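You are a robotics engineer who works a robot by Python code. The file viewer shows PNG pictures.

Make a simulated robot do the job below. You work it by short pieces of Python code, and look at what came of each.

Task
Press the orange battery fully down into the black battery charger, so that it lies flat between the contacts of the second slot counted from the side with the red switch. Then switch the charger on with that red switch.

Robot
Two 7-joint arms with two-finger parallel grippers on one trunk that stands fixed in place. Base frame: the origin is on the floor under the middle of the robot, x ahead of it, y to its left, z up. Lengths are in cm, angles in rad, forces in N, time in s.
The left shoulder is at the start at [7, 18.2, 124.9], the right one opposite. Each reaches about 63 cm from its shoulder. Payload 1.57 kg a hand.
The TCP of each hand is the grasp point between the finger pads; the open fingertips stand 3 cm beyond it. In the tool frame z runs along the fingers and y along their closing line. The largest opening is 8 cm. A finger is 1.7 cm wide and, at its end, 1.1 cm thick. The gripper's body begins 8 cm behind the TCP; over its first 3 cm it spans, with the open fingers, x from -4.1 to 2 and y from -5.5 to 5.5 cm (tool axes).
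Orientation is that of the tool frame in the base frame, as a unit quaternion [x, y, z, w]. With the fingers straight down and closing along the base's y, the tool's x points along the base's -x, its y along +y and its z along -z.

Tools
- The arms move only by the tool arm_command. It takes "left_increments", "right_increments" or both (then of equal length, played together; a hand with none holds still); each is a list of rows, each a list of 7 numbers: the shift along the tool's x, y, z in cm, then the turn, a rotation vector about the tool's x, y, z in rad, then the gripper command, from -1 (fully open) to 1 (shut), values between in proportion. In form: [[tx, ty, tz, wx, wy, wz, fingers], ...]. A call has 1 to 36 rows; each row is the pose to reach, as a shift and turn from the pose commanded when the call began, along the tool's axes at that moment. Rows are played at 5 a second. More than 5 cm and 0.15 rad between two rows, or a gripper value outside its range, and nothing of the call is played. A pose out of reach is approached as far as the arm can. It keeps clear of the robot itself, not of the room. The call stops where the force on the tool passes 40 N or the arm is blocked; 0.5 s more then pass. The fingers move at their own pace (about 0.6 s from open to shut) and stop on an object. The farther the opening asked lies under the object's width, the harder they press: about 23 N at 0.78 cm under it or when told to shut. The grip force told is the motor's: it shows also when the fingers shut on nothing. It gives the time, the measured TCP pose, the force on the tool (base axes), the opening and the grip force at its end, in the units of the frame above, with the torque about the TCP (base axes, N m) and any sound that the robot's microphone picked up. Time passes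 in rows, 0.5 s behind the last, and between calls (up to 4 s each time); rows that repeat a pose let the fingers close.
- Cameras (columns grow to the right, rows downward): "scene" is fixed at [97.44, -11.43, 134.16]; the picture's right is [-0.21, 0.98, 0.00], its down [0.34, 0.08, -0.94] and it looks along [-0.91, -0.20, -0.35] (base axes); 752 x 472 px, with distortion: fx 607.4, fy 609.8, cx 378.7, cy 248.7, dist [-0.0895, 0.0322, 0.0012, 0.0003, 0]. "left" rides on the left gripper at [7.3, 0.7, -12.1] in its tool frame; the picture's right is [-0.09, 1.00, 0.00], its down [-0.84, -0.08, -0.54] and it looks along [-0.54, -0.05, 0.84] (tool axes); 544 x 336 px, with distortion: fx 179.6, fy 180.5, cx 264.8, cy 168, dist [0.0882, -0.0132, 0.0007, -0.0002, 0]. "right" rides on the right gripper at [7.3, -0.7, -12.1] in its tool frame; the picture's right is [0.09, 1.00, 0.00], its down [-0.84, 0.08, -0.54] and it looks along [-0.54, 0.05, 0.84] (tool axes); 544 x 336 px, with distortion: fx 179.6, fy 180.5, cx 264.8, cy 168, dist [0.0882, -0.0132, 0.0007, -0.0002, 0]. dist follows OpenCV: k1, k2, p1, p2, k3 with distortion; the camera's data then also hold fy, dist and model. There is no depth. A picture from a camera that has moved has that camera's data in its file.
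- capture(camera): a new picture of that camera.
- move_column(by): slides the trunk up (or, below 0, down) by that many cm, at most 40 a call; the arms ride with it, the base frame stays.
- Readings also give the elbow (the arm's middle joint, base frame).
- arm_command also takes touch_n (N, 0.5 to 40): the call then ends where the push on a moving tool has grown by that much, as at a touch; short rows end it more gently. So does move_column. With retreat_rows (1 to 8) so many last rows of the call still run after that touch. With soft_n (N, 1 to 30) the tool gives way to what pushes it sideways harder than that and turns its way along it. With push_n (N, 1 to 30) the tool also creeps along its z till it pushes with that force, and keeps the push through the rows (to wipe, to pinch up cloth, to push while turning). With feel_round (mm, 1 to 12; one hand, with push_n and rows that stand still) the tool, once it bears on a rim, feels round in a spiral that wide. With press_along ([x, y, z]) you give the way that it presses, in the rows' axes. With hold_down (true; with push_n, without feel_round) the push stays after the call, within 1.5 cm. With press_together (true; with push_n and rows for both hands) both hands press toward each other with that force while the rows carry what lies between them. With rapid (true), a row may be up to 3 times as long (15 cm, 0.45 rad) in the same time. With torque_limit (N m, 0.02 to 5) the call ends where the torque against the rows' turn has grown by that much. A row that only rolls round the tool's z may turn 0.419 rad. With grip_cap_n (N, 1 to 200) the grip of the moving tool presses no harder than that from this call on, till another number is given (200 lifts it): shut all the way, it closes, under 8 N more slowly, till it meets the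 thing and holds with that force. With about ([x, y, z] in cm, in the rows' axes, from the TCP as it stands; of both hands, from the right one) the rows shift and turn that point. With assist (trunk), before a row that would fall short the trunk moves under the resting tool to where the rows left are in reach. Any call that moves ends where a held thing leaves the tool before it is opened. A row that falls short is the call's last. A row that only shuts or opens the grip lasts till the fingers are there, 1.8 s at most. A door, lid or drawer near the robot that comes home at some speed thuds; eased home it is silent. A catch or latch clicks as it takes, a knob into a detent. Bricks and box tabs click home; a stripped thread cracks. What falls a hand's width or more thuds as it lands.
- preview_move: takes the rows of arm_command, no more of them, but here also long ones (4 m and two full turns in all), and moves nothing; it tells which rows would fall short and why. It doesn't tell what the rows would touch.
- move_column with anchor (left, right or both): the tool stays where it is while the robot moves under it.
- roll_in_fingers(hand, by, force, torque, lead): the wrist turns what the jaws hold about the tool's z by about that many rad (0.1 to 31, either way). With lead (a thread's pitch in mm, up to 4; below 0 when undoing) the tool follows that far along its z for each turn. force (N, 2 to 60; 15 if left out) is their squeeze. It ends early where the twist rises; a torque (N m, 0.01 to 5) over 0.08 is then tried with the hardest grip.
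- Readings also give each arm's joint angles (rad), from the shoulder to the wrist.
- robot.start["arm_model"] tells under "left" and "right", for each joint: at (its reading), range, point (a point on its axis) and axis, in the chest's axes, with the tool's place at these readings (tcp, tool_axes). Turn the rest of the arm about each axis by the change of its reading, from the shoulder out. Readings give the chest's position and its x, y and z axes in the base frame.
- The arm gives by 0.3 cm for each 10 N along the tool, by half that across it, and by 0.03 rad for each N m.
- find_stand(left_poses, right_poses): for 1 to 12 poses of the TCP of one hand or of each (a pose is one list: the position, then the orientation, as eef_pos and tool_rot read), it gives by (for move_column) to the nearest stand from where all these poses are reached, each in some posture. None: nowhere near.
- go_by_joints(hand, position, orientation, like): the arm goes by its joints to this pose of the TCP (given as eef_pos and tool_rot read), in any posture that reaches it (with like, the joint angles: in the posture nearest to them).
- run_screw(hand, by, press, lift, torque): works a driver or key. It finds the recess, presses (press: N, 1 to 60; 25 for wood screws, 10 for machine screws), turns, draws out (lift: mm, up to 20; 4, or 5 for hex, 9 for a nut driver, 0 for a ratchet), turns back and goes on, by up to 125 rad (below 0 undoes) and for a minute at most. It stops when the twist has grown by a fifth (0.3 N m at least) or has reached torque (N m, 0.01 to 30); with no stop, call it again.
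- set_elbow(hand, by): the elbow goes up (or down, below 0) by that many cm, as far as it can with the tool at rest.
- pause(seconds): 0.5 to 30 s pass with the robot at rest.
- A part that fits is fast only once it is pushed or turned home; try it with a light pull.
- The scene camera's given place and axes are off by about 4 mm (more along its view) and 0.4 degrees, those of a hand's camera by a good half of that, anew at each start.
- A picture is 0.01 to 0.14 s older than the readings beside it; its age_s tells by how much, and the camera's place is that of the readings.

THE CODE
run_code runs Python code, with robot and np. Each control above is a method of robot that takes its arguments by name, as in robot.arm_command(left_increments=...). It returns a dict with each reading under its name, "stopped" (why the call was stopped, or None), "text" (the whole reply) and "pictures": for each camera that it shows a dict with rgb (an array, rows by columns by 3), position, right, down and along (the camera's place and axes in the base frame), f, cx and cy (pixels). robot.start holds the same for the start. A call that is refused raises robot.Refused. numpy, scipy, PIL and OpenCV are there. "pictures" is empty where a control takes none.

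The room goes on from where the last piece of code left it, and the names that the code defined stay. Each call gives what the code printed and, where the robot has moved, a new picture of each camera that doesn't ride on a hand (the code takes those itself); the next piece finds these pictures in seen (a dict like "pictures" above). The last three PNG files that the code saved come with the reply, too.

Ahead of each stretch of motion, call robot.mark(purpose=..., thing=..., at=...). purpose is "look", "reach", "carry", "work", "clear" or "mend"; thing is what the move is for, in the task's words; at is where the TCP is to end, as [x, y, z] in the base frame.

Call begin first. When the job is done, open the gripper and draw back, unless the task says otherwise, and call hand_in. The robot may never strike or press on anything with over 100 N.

Request:
begin()

```text
The code runs in /workdir/runs/start0.
t: 0.0
left_eef_pos: [27.55, -4.06, 118.1]
left_tool_rot: [0.0, 1.0, 0.001, -0.001]
left_force: [1.0, -0.7, 1.0]
left_ft_torque: [0.01, 0.04, 0.0]
left_grip_width: 7.99
left_grip_force: 0.1
left_joint angles: [1.939, -0.024, -1.3, 1.539, -1.199, 1.824, -1.477]
left_elbow: [26.94, 15.28, 133.43]
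right_eef_pos: [21.56, -25.08, 117.29]
right_tool_rot: [0.0, 1.0, 0.001, 0.0]
right_force: [0.2, 0.6, 0.3]
right_ft_torque: [-0.01, 0.04, 0.0]
right_grip_width: 7.99
right_grip_force: 0.1
right_joint angles: [0.305, 1.991, 0.286, 2.328, -0.857, 1.693, -2.344]
right_elbow: [6.38, -37.97, 134.55]
trunk travel left (down, up): [-88.6, 5.4]
chest position: [0.23, -0.16, 124.8]
chest axes: [[1.0, 0.0004, -0.0016], [-0.0004, 1.0, 0.0017], [0.0016, -0.0017, 1.0]]
at 0 s; pictures: scene
```

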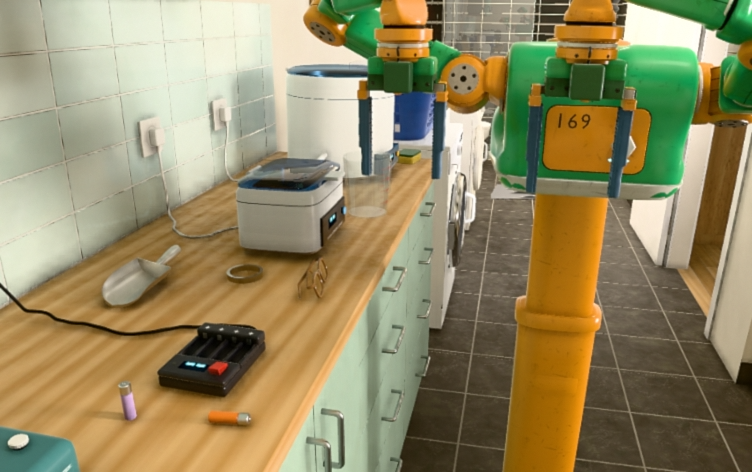

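```python
from PIL import Image
import cv2
print(robot.start.keys())
for c in ['scene','left','right']:
    r=robot.capture(camera=c)
    p=r['pictures'][c]
    print(c,{k:v for k,v in p.items() if k!='rgb'})
    im=Image.fromarray(p['rgb'])
    if c=='scene':
        S0=p
        im=im.crop((90,290,310,450)).resize((1320,960),Image.LANCZOS)
    else:
        im=im.resize((1088,672),Image.LANCZOS)
    im.save(c+'.png')
print(robot.start['arm_model'])
```

```text
dict_keys(['stopped', 'text', 't', 'left_eef_pos', 'left_tool_rot', 'left_force', 'left_ft_torque', 'left_grip_width', 'left_grip_force', 'left_joint angles', 'left_elbow', 'right_eef_pos', 'right_tool_rot', 'right_force', 'right_ft_torque', 'right_grip_width', 'right_grip_force', 'right_joint angles', 'right_elbow', 'trunk travel left (down, up)', 'chest position', 'chest axes', 'pictures', 'arm_model'])
scene {'position': array([ 97.44, -11.43, 134.16]), 'right': array([-0.2145,  0.9767,  0.    ]), 'down': array([ 0.3444,  0.0756, -0.9358]), 'along': array([-0.914 , -0.2007, -0.3526]), 'f': 607.4, 'cx': 378.7, 'cy': 248.7, 'fy': 609.8, 'dist': array([-0.0895,  0.0322,  0.0012,  0.0003,  0.    ]), 'model': 'radial', 'age_s': 0.028}
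left {'position': array([ 20.44,  -3.4 , 130.31]), 'right': array([9.050e-02, 9.959e-01, 9.000e-04]), 'down': array([ 0.8377, -0.0766,  0.5408]), 'along': array([ 0.5387, -0.0481, -0.8412]), 'f': 179.6, 'cx': 264.8, 'cy': 168.0, 'fy': 180.5, 'dist': array([ 0.0882, -0.0132,  0.0007, -0.0002,  0.    ]), 'model': 'radial', 'age_s': 0.012}
right {'position': array([ 14.36, -25.78, 129.5 ]), 'right': array([-9.350e-02,  9.956e-01,  5.000e-04]), 'down': array([0.8368, 0.0784, 0.5419]), 'along': array([ 0.5394,  0.0511, -0.8404]), 'f': 179.6, 'cx': 264.8, 'cy': 168.0, 'fy': 180.5, 'dist': array([ 0.0882, -0.0132,  0.0007, -0.0002,  0.    ]), 'model': 'radial', 'age_s': 0.043}
{'left': {'at': [1.93889, -0.02531, -1.30044, 1.54008, -1.19869, 1.82457, -1.47672], 'range': [[-1.15192, 2.96706], [-0.40143, 2.56563], [-2.56563, 2.56563], [0.03491, 2.51327], [-2.86234, 2.86234], [-2.00713, 2.00713], [-3.00197, 3.00197]], 'point': [[6.8, 13.2, -0.03], [6.8, 18.42, -0.04], [12.91, 18.26, 2.33], [26.89, 15.73, 8.39], [28.4, 9.52, 10.81], [27.16, -3.68, 14.28], [27.17, -3.69, 8.78]], 'axis': [[0.0, -1.0, 0.0017], [-0.3613, 0.0016, 0.9324], [-0.9321, 0.0246, -0.3613], [0.3419, -0.2686, -0.9005], [0.0905, 0.9632, -0.2529], [0.9957, -0.093, 0.0021], [-0.0019, 0.002, 1.0]], 'slides': [False, False, False, False, False, False, False], 'tcp': [27.2, -3.72, -6.72], 'tool_axes': [[-1.0, -0.0008, -0.0019], [-0.0008, 1.0, -0.002], [0.0019, -0.002, -1.0]]}, 'right': {'at': [0.30631, 1.9909, 0.28606, 2.32862, -0.85748, 1.69245, -2.34328], 'range': [[-1.15192, 2.96706], [-0.40143, 2.56563], [-2.56563, 2.56563], [0.03491, 2.51327], [-2.86234, 2.86234], [-2.00713, 2.00713], [-3.00197, 3.00197]], 'point': [[6.8, -12.76, 0.01], [6.8, -17.99, 0.02], [5.99, -23.96, 2.58], [5.97, -37.65, 9.75], [11.52, -34.37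, 11.99], [21.01, -24.61, 13.65], [21.02, -24.63, 8.15]], 'axis': [[0.0, -1.0, 0.0017], [-0.953, -0.0005, -0.303], [-0.1236, -0.9123, 0.3903], [-0.5344, 0.3926, 0.7485], [0.6923, 0.7114, 0.121], [-0.7164, 0.6977, -0.0032], [0.0021, -0.0024, -1.0]], 'slides': [False, False, False, False, False, False, False], 'tcp': [21.06, -24.67, -7.35], 'tool_axes': [[-1.0, -0.0003, -0.0021], [-0.0003, 1.0, -0.0024], [0.0021, -0.0024, -1.0]]}}
at 0 s; pictures: scene.png, left.png, right.png
```

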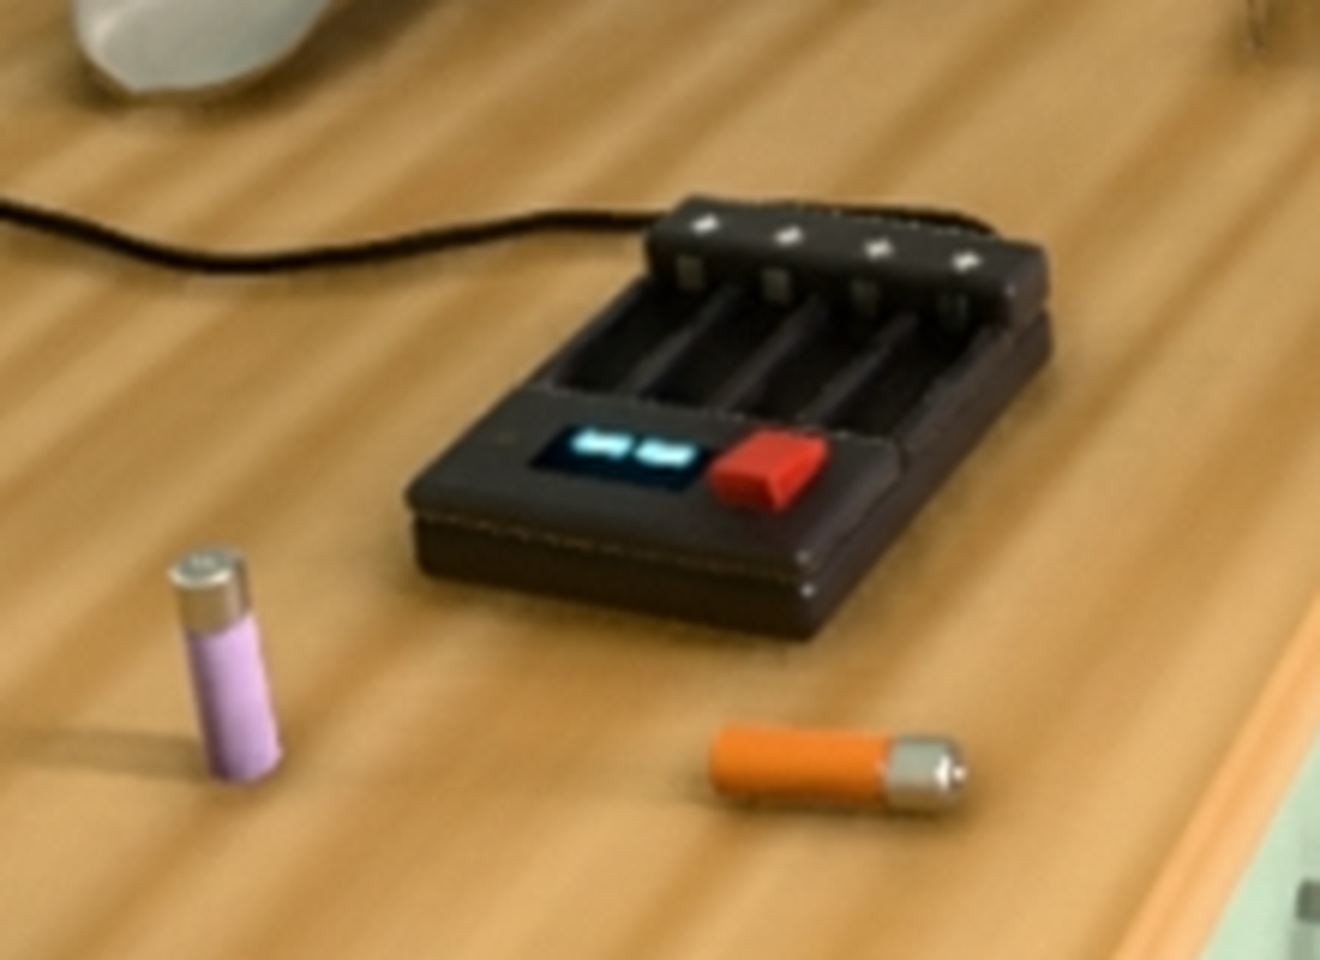

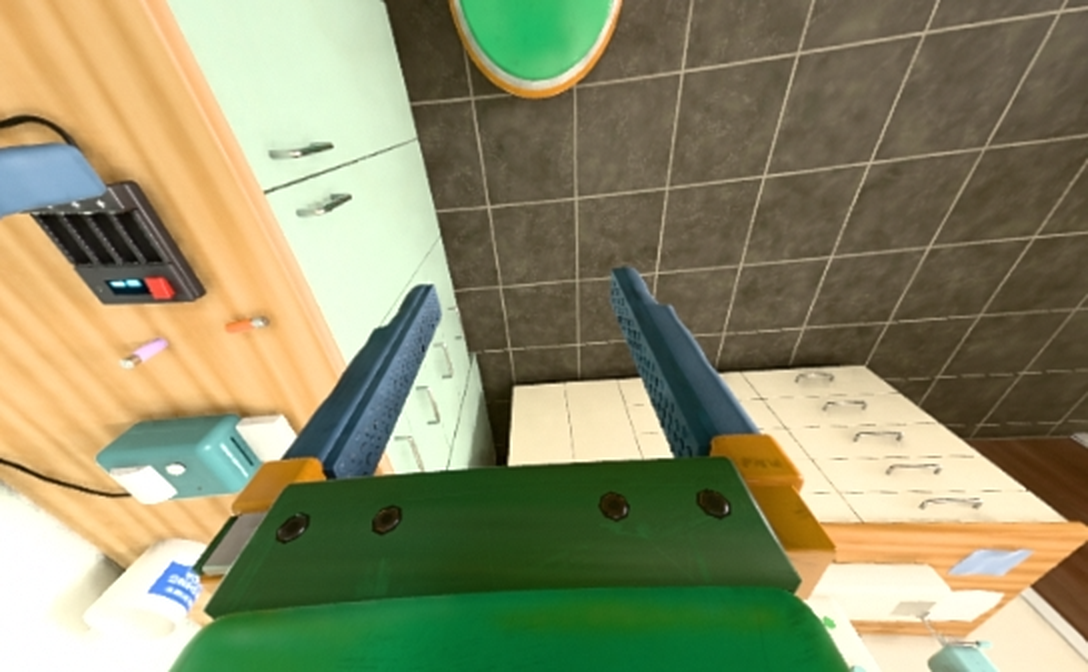

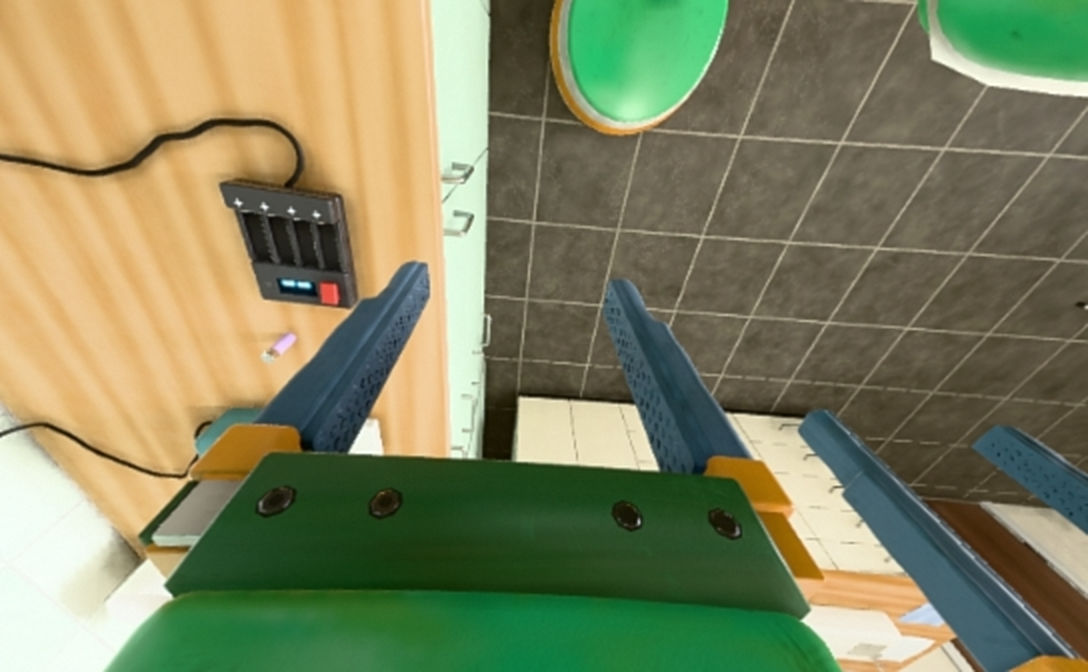

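```python
from scipy.spatial.transform import Rotation as Rot, Slerp
from PIL import ImageDraw
def cap(c): return robot.capture(camera=c)['pictures'][c]
def K(p): return np.array([[p['f'],0,p['cx']],[0,p['fy'],p['cy']],[0,0,1.]])
def Rc(p): return np.array([p['right'],p['down'],p['along']],float)
def ray(p,u,v):
    x=cv2.undistortPointsIter(np.array([[[u,v]]],float),K(p),np.array(p['dist'],float),None,None,(3,100,1e-10))[0,0]
    d=Rc(p).T@np.array([x[0],x[1],1]); return np.array(p['position'],float),d/np.linalg.norm(d)
def proj(p,P):
    P=np.atleast_2d(np.array(P,float))
    q=(Rc(p)@(P-p['position']).T).T
    return cv2.projectPoints(q,np.zeros(3),np.zeros(3),K(p),np.array(p['dist'],float))[0][:,0]
def onz(p,u,v,z):
    o,d=ray(p,u,v); return o+d*(z-o[2])/d[2]
def tri(obs):
    A=np.zeros((3,3));b=np.zeros(3);rs=[ray(*o) for o in obs]
    for o,d in rs:
        M=np.eye(3)-np.outer(d,d);A+=M;b+=M@o
    P=np.linalg.solve(A,b)
    return P,[round(float(np.linalg.norm(np.cross(P-o,d))),2) for o,d in rs]
def crop(p,box,s,name,pts=None,step=10,gamma=1.0):
    a=p['rgb']
    if gamma!=1: a=(255*(a/255.)**gamma).astype(np.uint8)
    im=Image.fromarray(a).crop(box).resize(((box[2]-box[0])*s,(box[3]-box[1])*s),Image.BICUBIC)
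    d=ImageDraw.Draw(im)
    for u in range(-(-box[0]//step)*step,box[2],step):
        x=(u-box[0]+.5)*s; d.line([x,0,x,8],fill='blue'); d.text((x+2,8),str(u),fill='blue')
    for v in range(-(-box[1]//step)*step,box[3],step):
        y=(v-box[1]+.5)*s; d.line([0,y,8,y],fill='blue'); d.text((10,y-4),str(v),fill='blue')
    if pts is not None:
        for u,v in pts:
            x=(u-box[0]+.5)*s;y=(v-box[1]+.5)*s
            d.ellipse([x-2,y-2,x+2,y+2],fill='lime')
    im.save(name)
L0=cap('left');R0=cap('right')
crop(L0,(0,70,150,195),8,'a.png',gamma=.7)
crop(R0,(90,75,210,195),8,'b.png',gamma=.7)
crop(S0,(110,310,280,440),7,'c.png',gamma=.7)
np.set_printoptions(precision=2,suppress=True)
```

```text
at 0 s; pictures: a.png, b.png, c.png
```

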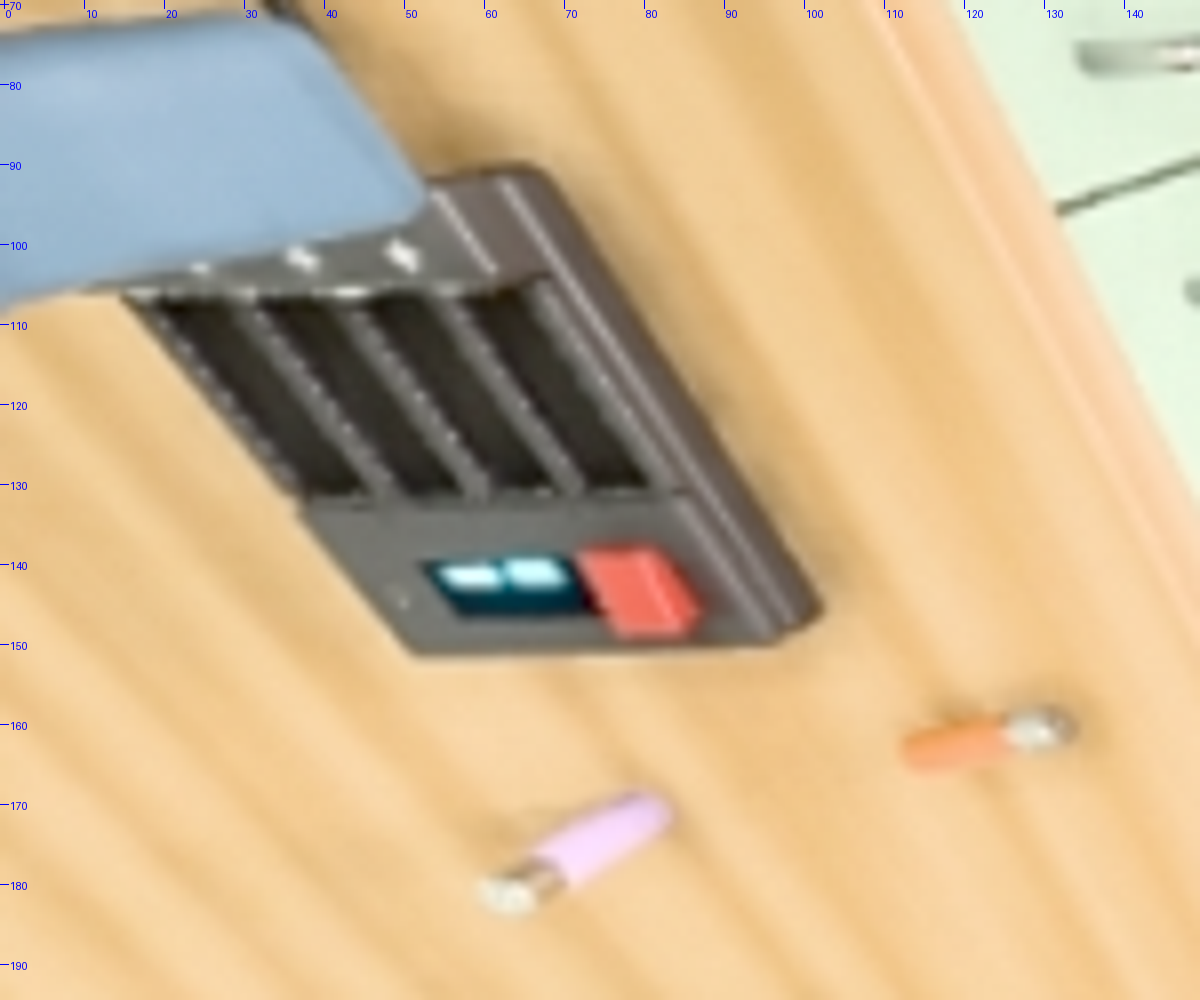

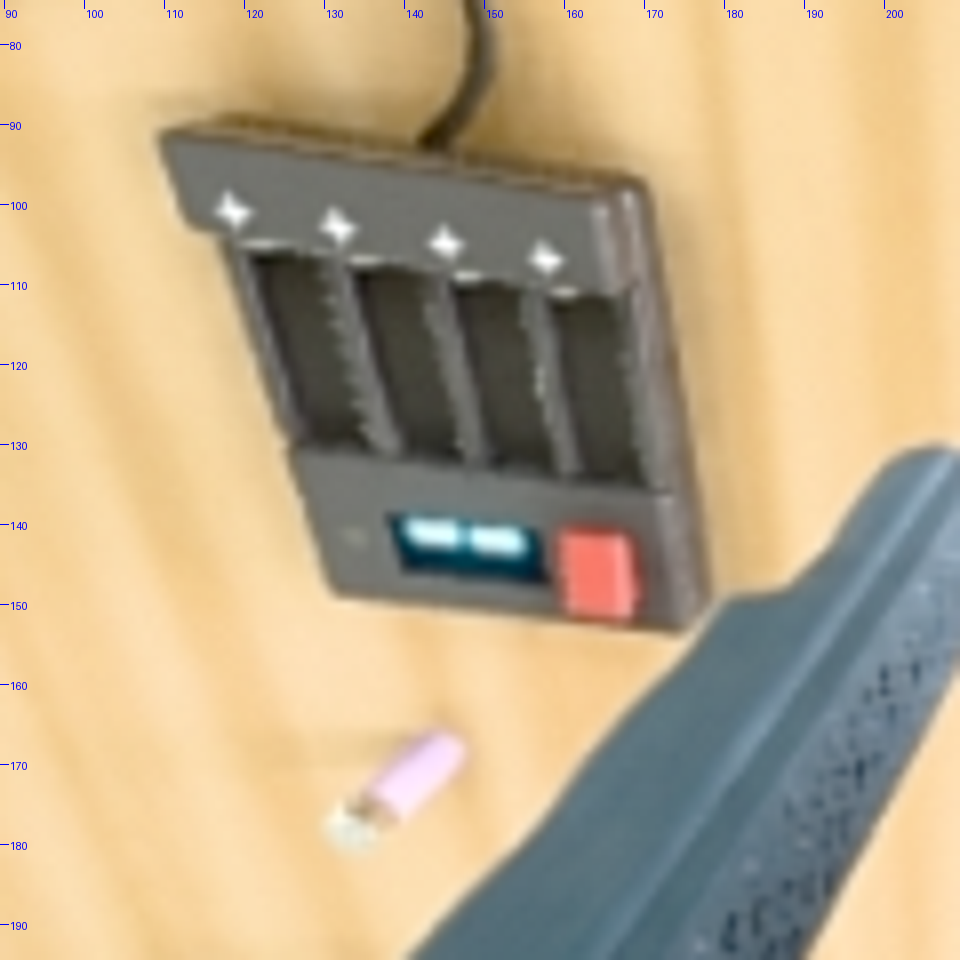

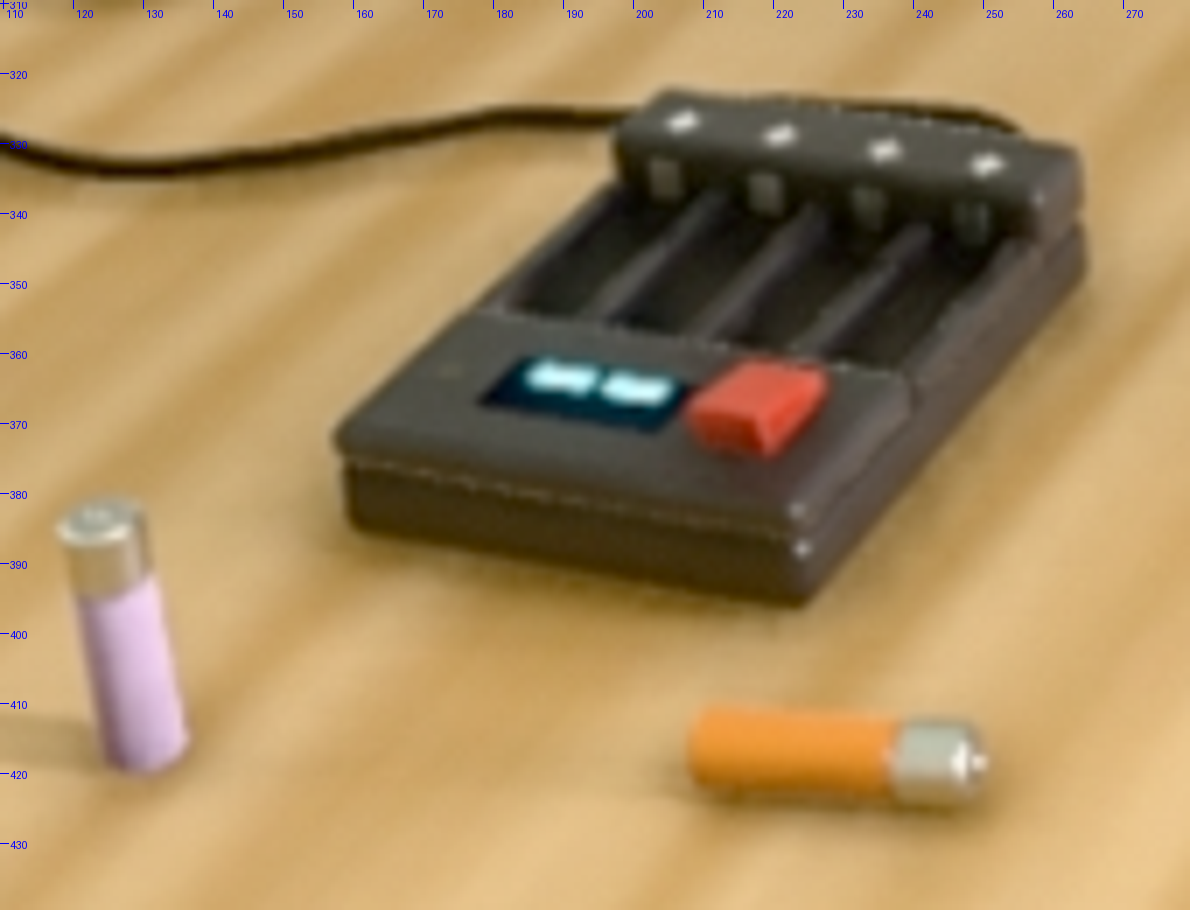

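```python
F={
'p1':[(S0,250.5,333),(R0,157.7,106.7),(L0,49.6,101.3)],
'p2':[(S0,236,331),(R0,145,104.8),(L0,37.2,101.8)],
'p3':[(S0,221,328.8),(R0,131.7,102.8)],
'p4':[(S0,207,326.8),(R0,118.6,100.7)],
'd1':[(S0,200.7,365.2),(R0,151.7,142),(L0,66.7,141)],
'd2':[(S0,189.8,363.4),(R0,143.5,141),(L0,58.3,141.5)],
'purple top':[(S0,123.5,384),(R0,133,178),(L0,62.5,181.3)],
'o minus':[(S0,208.5,416),(L0,113,163.3)],
'o band':[(S0,237,417.6),(L0,125.3,161)],
'o plus':[(S0,249.5,418.4),(L0,132.5,160.2)],
'corner bottom':[(S0,224.5,396),(L0,102,145.5)],
'corner top':[(S0,223.5,382),(L0,95,149.5),(R0,174,153)],
'corner top2':[(S0,157.5,371),(L0,51,151.3),(R0,130.7,148.7)],
'sw':[(S0,217,365),(R0,163.3,146),(L0,78.5,143.5)],
}
for k,v in F.items(): print(k,*tri(v))
```

```text
p1 [ 26.17 -45.8   91.92] [0.35, 0.18, 0.51]
p2 [ 26.11 -48.09  91.91] [0.37, 0.19, 0.54]
p3 [ 25.92 -50.6   92.16] [0.12, 0.12]
p4 [ 25.83 -52.88  92.15] [0.15, 0.15]
d1 [ 34.54 -49.4   91.01] [0.39, 0.18, 0.55]
d2 [ 34.48 -51.07  91.05] [0.37, 0.18, 0.52]
purple top [ 43.67 -54.74  93.  ] [0.44, 0.15, 0.53]
o minus [ 41.97 -44.67  89.06] [0.33, 0.33]
o band [ 41.49 -41.18  89.17] [0.22, 0.22]
o plus [ 41.42 -39.48  89.2 ] [0.34, 0.34]
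corner bottom [ 37.14 -44.86  88.69] [0.36, 0.36]
corner top [ 37.05 -45.06  90.75] [0.24, 0.51, 0.32]
corner top2 [ 36.84 -54.56  90.77] [0.39, 0.52, 0.14]
sw [ 34.99 -46.72  91.67] [0.41, 0.23, 0.6]
at 0 s; pictures: none, as the robot has not moved
```

```python
def ori(yaw,pitch=0,roll=0):
    # yaw deg about base z from default; pitch about tool y; roll about tool x
    return Rot.from_euler('z',yaw,degrees=True)*Rot.from_quat([0,1,0,0])*Rot.from_euler('y',pitch,degrees=True)*Rot.from_euler('x',roll,degrees=True)
def pose(P,R): return list(map(float,P))+list(map(float,R.as_quat()))
for pt in [0,-10,-20]:
    Rg=ori(-84,pt); z=Rg.apply([0,0,1]); print(pt,z)
    g=np.array([41.6,-42.1,89.1])
    for h in [0,6]:
        r=robot.find_stand(right_poses=[pose(g-2.6*z+[0,0,h],Rg)])
        print(r['text'])
r=robot.find_stand(right_poses=[pose([29.3,-48.2,93],ori(0)),pose([29.3,-48.2,98],ori(0)),pose([35.4,-46.7,94],ori(0))]);print(r['text'])
```

```text
0 [ 0.  0. -1.]
by: None
by: None
-10 [ 0.02 -0.17 -0.98]
by: -10.0
by: -10.0
-20 [ 0.04 -0.34 -0.94]
by: -10.0
by: -10.0
by: None
at 0 s; pictures: scene
```

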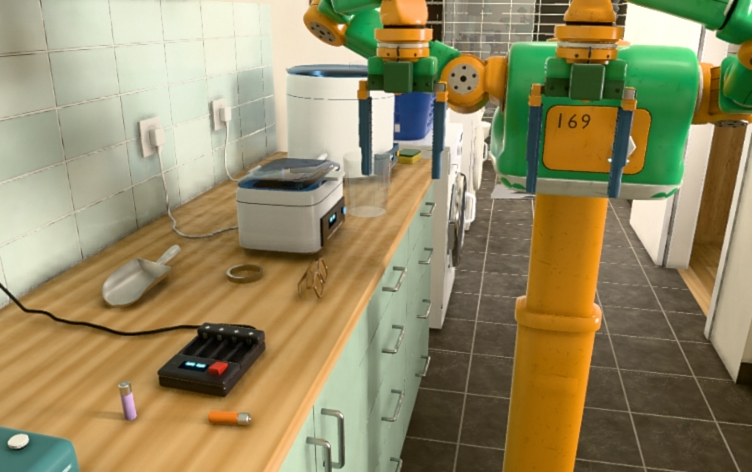

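```python
st={'r':robot.start}
def upd(r,show=True):
    st['r']=r
    if show: print('t',r['t'],'stop',r['stopped'],'pos',r['right_eef_pos'],'rot',r['right_tool_rot'],'F',r['right_force'],'T',r['right_ft_torque'],'w',r['right_grip_width'],r['right_grip_force'])
    return r
def cur(): r=st['r']; return np.array(r['right_eef_pos'],float),Rot.from_quat(r['right_tool_rot'])
def gw(w): return float(np.clip(1-w/4.,-1,1))
def rows_of(poses,base=None):
    P0,Q0=base or cur()
    return [list(map(float,Q0.inv().apply(np.array(P)-P0)))+list(map(float,(Q0.inv()*Q).as_rotvec()))+[float(g)] for P,Q,g in poses]
def ease(n): 
    t=np.arange(1,n+1)/n; return t*t*(3-2*t)
def bez(ctrl,s):
    c=[np.array(x,float) for x in ctrl]
    while len(c)>1: c=[a*(1-s)+b*s for a,b in zip(c,c[1:])]
    return c[0]
def path(ctrl,Q1,g0,g1,n,base=None,rs=(0,1)):
    P0,Q0=base or cur()
    sl=Slerp([0,1],Rot.concatenate([Q0,Q1]))
    out=[]
    for s in ease(n):
        a=float(np.clip((s-rs[0])/(rs[1]-rs[0]),0,1))
        out.append((bez([P0]+list(ctrl),s),sl(a),g0+(g1-g0)*s))
    return out
Qg=ori(-84,-13); zg=Qg.apply([0,0,1])
pre=np.array([41.6,-42.1,89.1])-2.6*zg+np.array([0,0.6,4.5])
print(pre)
robot.mark(purpose='reach',thing='orange battery',at=list(map(float,pre)))
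r=upd(robot.move_column(by=-10))
R1=cap('right')
crop(R1,(40,60,220,220),6,'a.png',gamma=.6)
rows=rows_of(path([[35,-39,104],pre],Qg,-1,gw(3.6),18))
print(robot.preview_move(right_increments=rows)['text'])
```

```text
[ 41.54 -40.92  96.13]
t 1.8 stop None pos [21.42, -24.93, 107.48] rot [0.0, 1.0, 0.001, 0.0] F [-0.1, -0.5, 0.1] T [0.01, 0.02, 0.01] w 7.99 0.1
every row is in reach
at 2 s; pictures: scene, a.png
```

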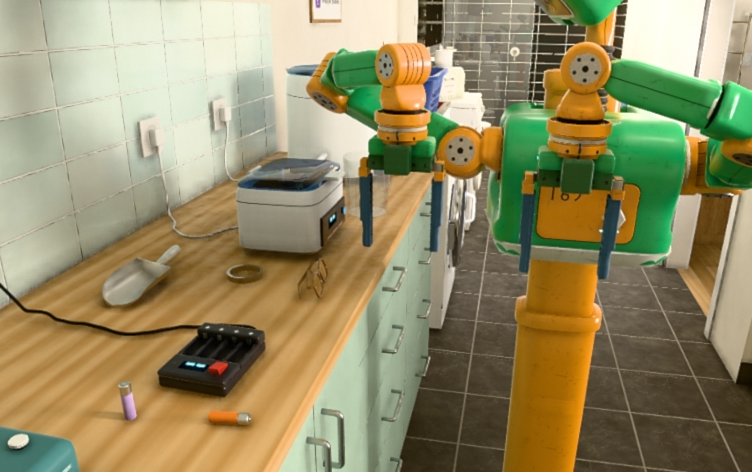

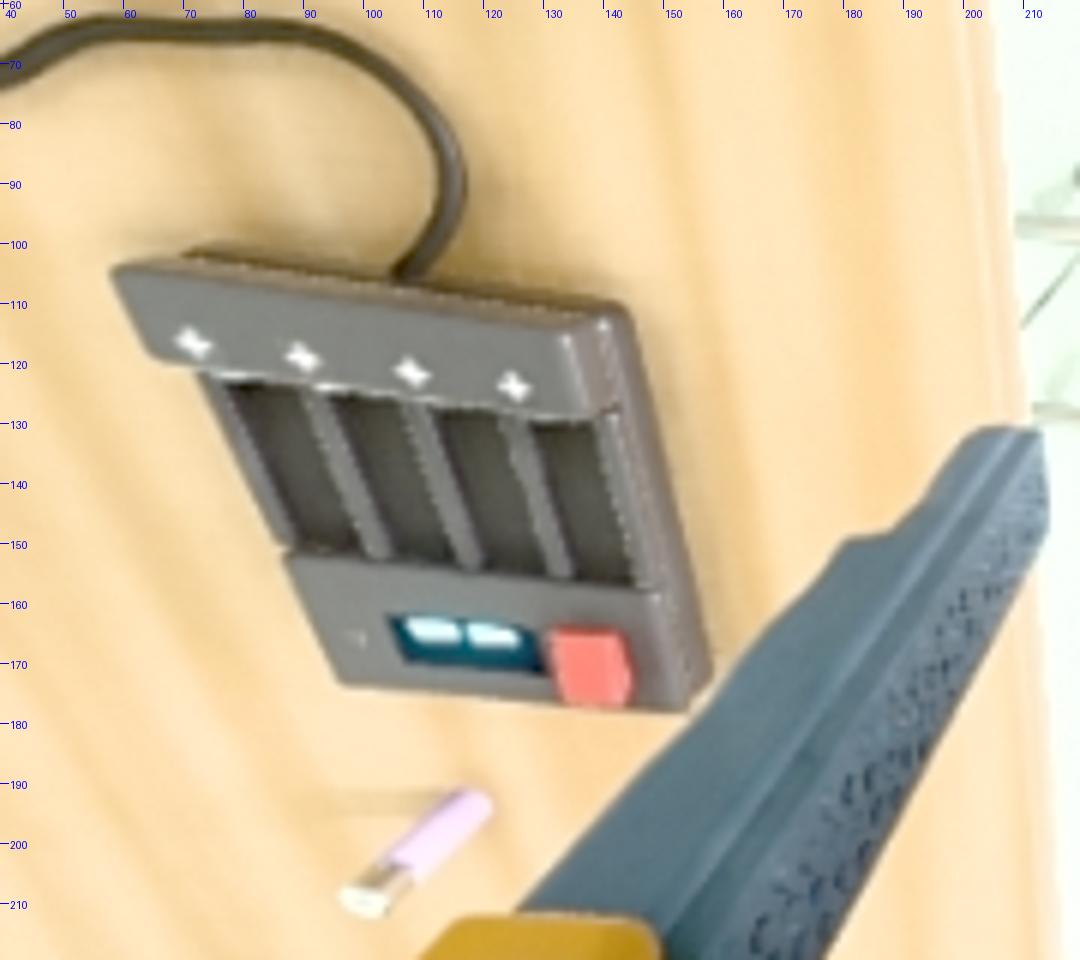

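```python
r=upd(robot.arm_command(right_increments=rows))
print(r['text'])
R2=cap('right');L2=cap('left');S2=cap('scene')
crop(R2,(0,0,544,336),2,'a.png',step=50,pts=proj(R2,[[41.97,-44.67,89.06],[41.42,-39.48,89.2]]))
print(proj(R2,[[26,-45.8,92],[37,-54,90.7],[37,-45,90.7],[26,-53,92],[41.6,-42.1,89.1]]))
```

```text
t 6.5 stop None pos [41.49, -40.92, 96.06] rot [0.665, 0.738, -0.075, 0.083] F [0.6, 0.3, -0.1] T [-0.03, 0.02, 0.03] w 3.6 0.1
t: 6.5
left_eef_pos: [27.59, -4.07, 108.14]
left_tool_rot: [0.0, 1.0, 0.001, -0.001]
left_force: [-0.9, 0.3, -0.2]
left_ft_torque: [0.01, -0.02, 0.0]
left_grip_width: 7.99
left_grip_force: 0.1
left_joint angles: [1.944, -0.026, -1.3, 1.541, -1.194, 1.824, -1.473]
left_elbow: [26.91, 15.34, 123.43]
right_eef_pos: [41.49, -40.92, 96.06]
right_tool_rot: [0.665, 0.738, -0.075, 0.083]
right_force: [0.6, 0.3, -0.1]
right_ft_torque: [-0.03, 0.02, 0.03]
right_grip_width: 3.6
right_grip_force: 0.1
right_joint angles: [-0.946, 2.384, 0.347, 1.108, -1.025, 1.154, -1.674]
right_elbow: [21.22, -32.6, 122.64]
right joints allow a turn about the tool's z of: [4.712, -1.396]
trunk travel left (down, up): [-78.6, 15.4]
chest position: [0.31, -0.2, 114.95]
chest axes: [[1.0, 0.0, -0.0027], [0.0, 1.0, 0.002], [0.0027, -0.002, 1.0]]
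[[ 97.29 144.01]
 [217.15 195.3 ]
 [217.93 148.48]
 [124.09 188.94]
 [263.64 125.85]]
at 6 s; pictures: scene, a.png
```

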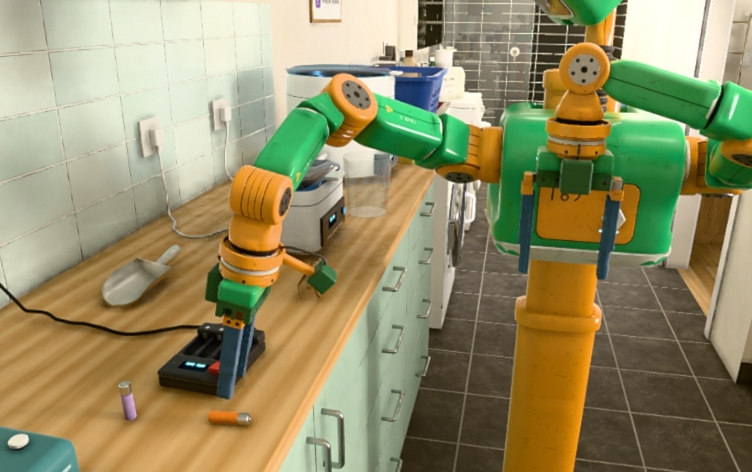

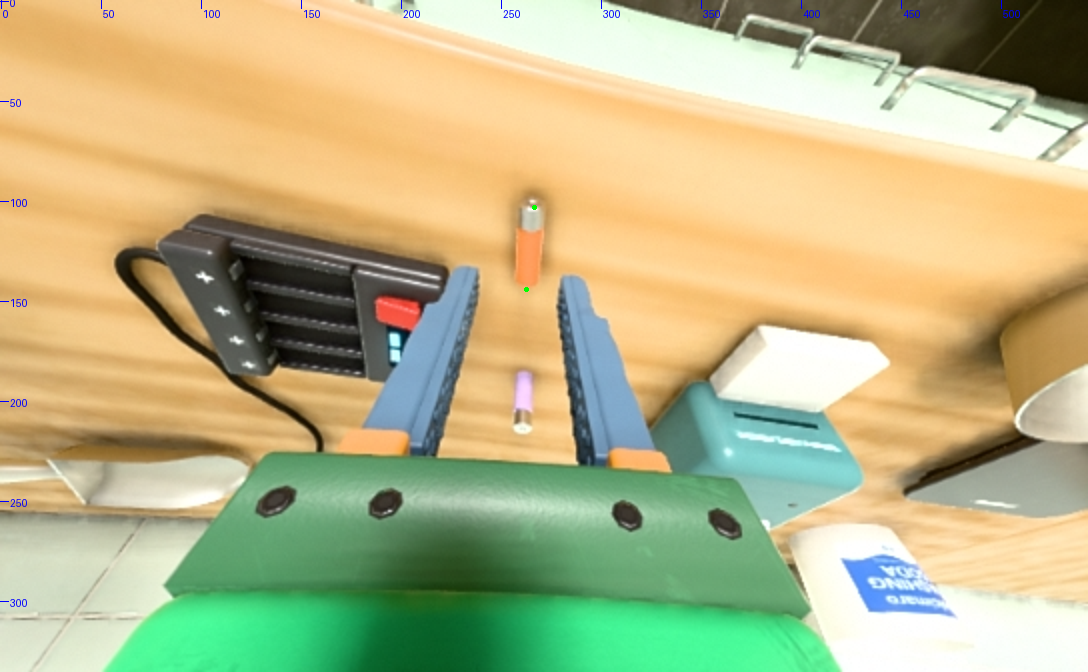

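```python
def capavg(c,n=6):
    ps=[cap(c) for _ in range(n)]
    p=dict(ps[-1]); p['rgb']=np.mean([q['rgb'] for q in ps],0).round().astype(np.uint8); 
    print('diff',np.abs(ps[0]['rgb'].astype(int)-ps[-1]['rgb']).mean())
    return p
R2=capavg('right',2)
crop(R2,(75,100,230,200),9,'a.png',gamma=.6)
crop(R2,(215,90,315,225),8,'b.png')
crop(S2,(150,310,280,440),8,'c.png',gamma=.6)
```

```text
diff 19.62133264764239
at 6 s; pictures: a.png, b.png, c.png
```

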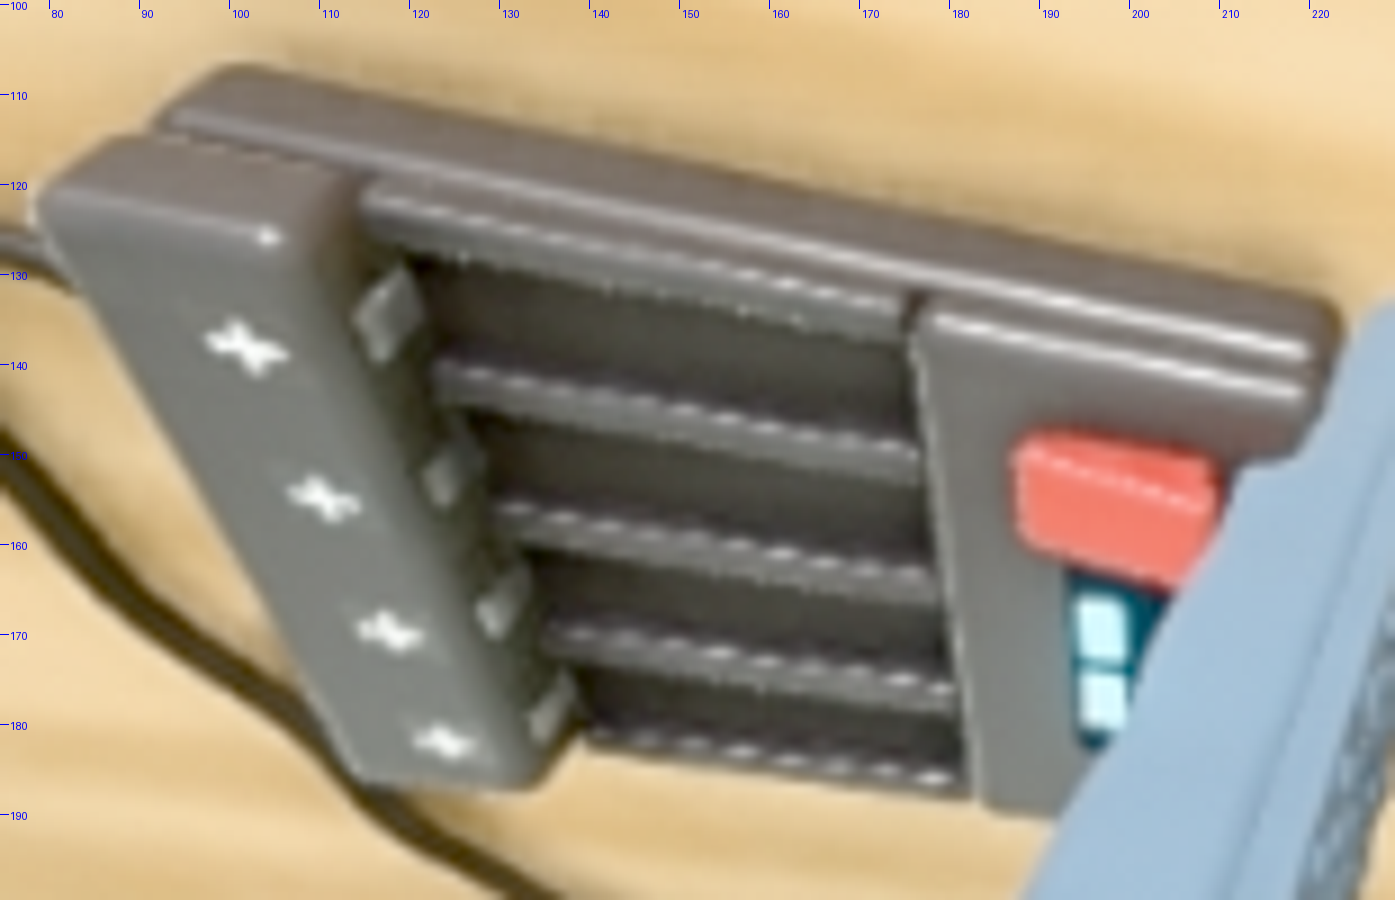

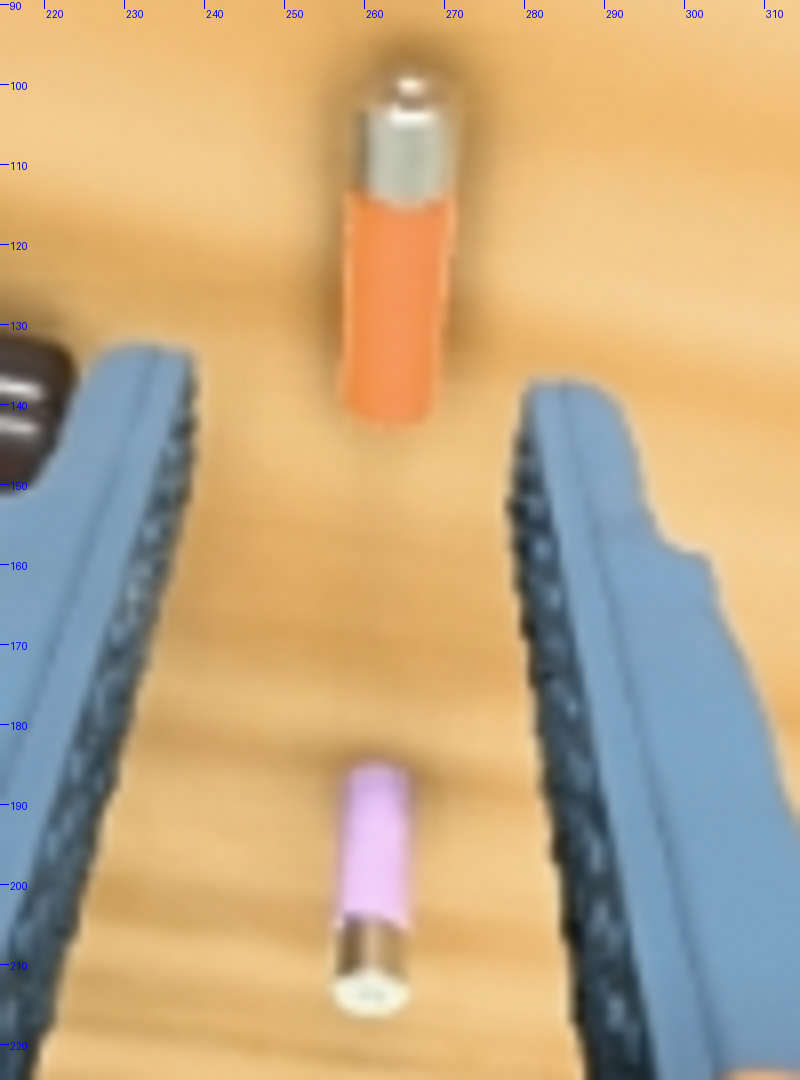

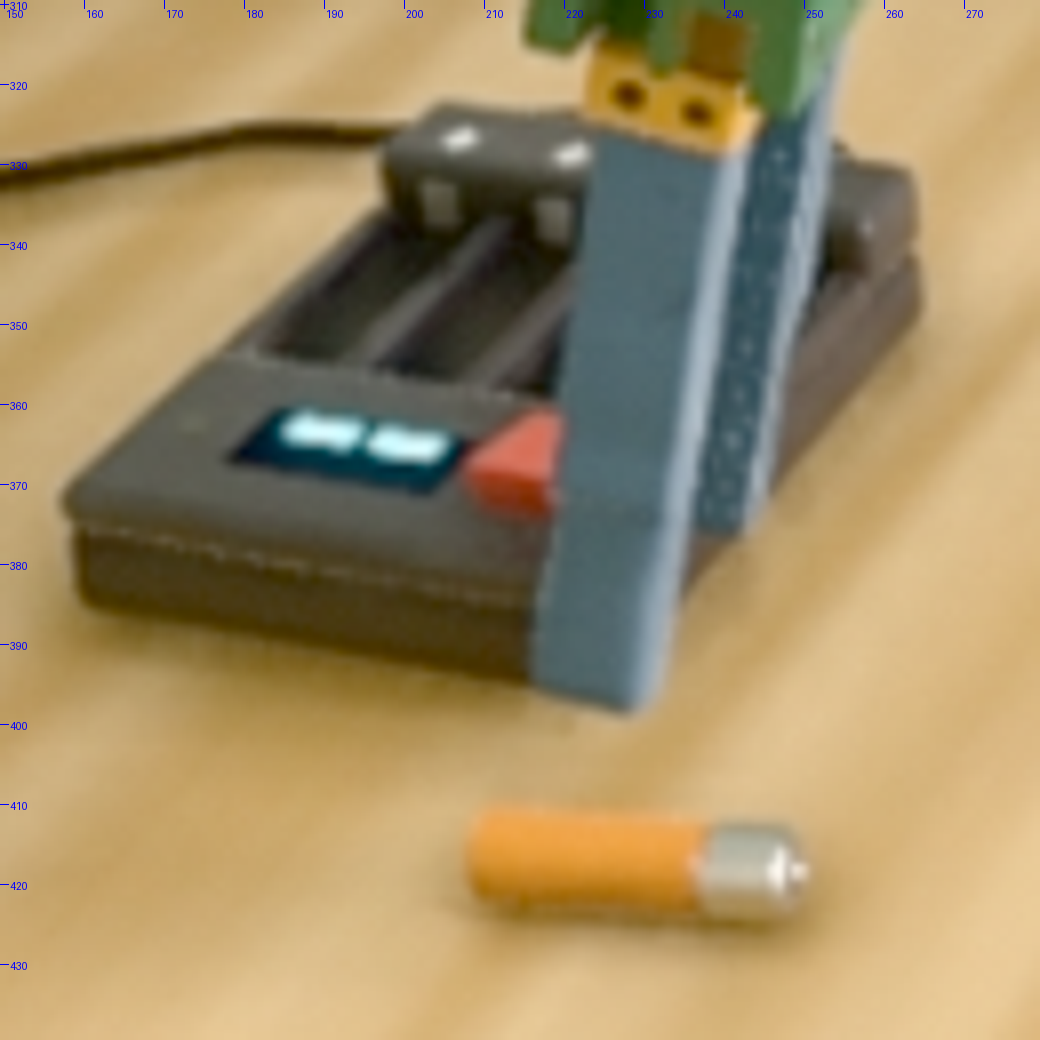

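```python
from scipy.optimize import least_squares
def cen(p,u,v,r=4):
    g=p['rgb'].astype(float).min(2)
    for _ in range(3):
        U,V=np.meshgrid(np.arange(int(u-r-1),int(u+r+2)),np.arange(int(v-r-1),int(v+r+2)))
        m=(U-u)**2+(V-v)**2<=r*r; a=g[V,U]; lo=np.percentile(a[m],25); w=np.clip(a-lo-.25*(a[m].max()-lo),0,None)*m
        u,v=(U*w).sum()/w.sum(),(V*w).sum()/w.sum()
    return float(u),float(v)
V={'S0':(S0,'s'),'L0':(L0,'l'),'R0':(R0,'r'),'R1':(R1,'r'),'R2':(R2,'r')}
O=[]
def add(n,v,u,w,s=0.7,c=0):
    if c: u,w=cen(V[v][0],u,w,c); s=.25
    O.append((n,v,u,w,s))
for v,l,c in [('S0',[(250.5,333),(236,331),(221,328.8),(207,326.8)],3),('R0',[(157.7,106.7),(145,104.8),(131.7,102.8),(118.6,100.7)],3.5),('L0',[(49.6,101.3),(37.2,101.8)],2.5),
 ('R1',[(125,123.5),(108,121.3),(89.8,118.8),(71.5,116.5)],4.5),('R2',[(101.8,138),(110.3,154.8),(117.6,169.6),(123.7,181.8)],6)]:
    for i,(u,w) in enumerate(l): add('p%d'%(i+1),v,u,w,c=c)
for n,l in {'d1':[('S0',200.7,365.2),('R0',151.7,142),('L0',66.7,141),('R1',121.7,165.3),('R2',197,169.2)],
 'd2':[('S0',189.8,363.4),('R0',143.5,141),('L0',58.3,141.5),('R1',111.7,164.3),('R2',197.2,177.2)],
 'pt':[('S0',123.5,383.5),('R0',133,178),('L0',62.5,181.3),('R1',99.8,209.6),('R2',260.8,213.7)],
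 'nub':[('S0',249.8,418.4),('R2',265.6,99.8),('L0',133,160.2)]}.items():
    for x in l: add(n,*x,s=.5)
for x in [('S0',237.6,417.6),('L0',125.5,161),('R2',264.4,113.5)]: add('band',*x,s=.8)
for x in [('S0',209.3,416),('L0',113.3,163.3),('R2',262.8,141)]: add('minus',*x,s=.8)
def corr(p,x):
    q=dict(p); M=Rc(p); U_,_,Vt=np.linalg.svd(M); M=U_@Vt
    q['position']=np.array(p['position'])+M.T@x[:3]
    M2=Rot.from_rotvec(x[3:6]).as_matrix().T@M
    q['right'],q['down'],q['along']=M2; return q
FIX=[]
def BA():
    names=sorted({o[0] for o in O})
    X0=[tri([(V[o[1]][0],o[2],o[3]) for o in O if o[0]==n])[0] for n in names]
    ci={'s':0,'l':6,'r':12}; sig=np.array([.3,.3,.5]+[.005]*3+([.17]*3+[.003]*3)*2)
    vs=list(V)
    nv=len(vs)
    def cams(x):
        return {k:corr(corr(p,x[ci[c]:ci[c]+6]),x[18+6*i:24+6*i]) for i,(k,(p,c)) in enumerate(V.items())}
    def f(x):
        C=cams(x); P=x[18+6*nv:].reshape(-1,3)
        res=[x[:18]/sig,x[18:18+6*nv]/np.tile([.04]*3+[.001]*3,nv)]
        for n,v,u,w,s in O: res.append((proj(C[v],P[names.index(n)])[0]-[u,w])/s)
        for Pw,v,u,w,s in FIX: res.append((proj(C[v],Pw)[0]-[u,w])/s)
        return np.concatenate(res)
    s=least_squares(f,np.r_[np.zeros(18+6*nv),np.ravel(X0)])
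    print('cost',s.cost,len(s.fun)-len(s.x))
    for c,i in ci.items(): print(c,s.x[i:i+3],np.degrees(s.x[i+3:i+6]))
    P=dict(zip(names,s.x[18+6*nv:].reshape(-1,3)))
    for n in names: print(n,P[n])
    return cams(s.x),P,{c:s.x[i:i+6] for c,i in ci.items()}
C,P,E=BA()
P0,Q0=cur()
tips=[P0+Q0.apply([x,y,3]) for x in(.85,-.85) for y in (-1.8,1.8,-2.9,2.9)]
print(proj(C['R2'],tips),proj(C['S0'],tips))
crop(R2,(215,90,315,180),10,'b.png',pts=proj(C['R2'],tips))
crop(S2,(190,350,270,430),12,'c.png',pts=proj(C['S0'],tips))
```

```text
cost 12.342732225776444 54
s [-0.11  0.37  0.35] [-0.38  0.08 -0.17]
l [ 0.03  0.04 -0.04] [-0.05 -0.02 -0.04]
r [0.31 0.16 0.1 ] [-0.03  0.22 -0.03]
band [ 41.84 -41.09  88.65]
d1 [ 34.86 -49.36  90.51]
d2 [ 34.79 -51.    90.51]
minus [ 42.34 -44.61  88.63]
nub [ 41.7  -39.54  88.67]
p1 [ 26.47 -45.79  91.32]
p2 [ 26.39 -48.09  91.31]
p3 [ 26.29 -50.47  91.31]
p4 [ 26.21 -52.75  91.32]
pt [ 44.06 -54.56  92.69]
[[239.7  132.51]
 [279.93 136.12]
 [227.1  131.33]
 [292.03 137.15]
 [239.38 149.72]
 [277.37 152.89]
 [227.5  148.71]
 [288.81 153.83]] [[242.68 377.43]
 [232.93 394.52]
 [245.5  372.5 ]
 [229.77 400.06]
 [229.28 373.77]
 [218.92 390.67]
 [232.26 368.89]
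 [215.57 396.14]]
at 6 s; pictures: b.png, c.png
```

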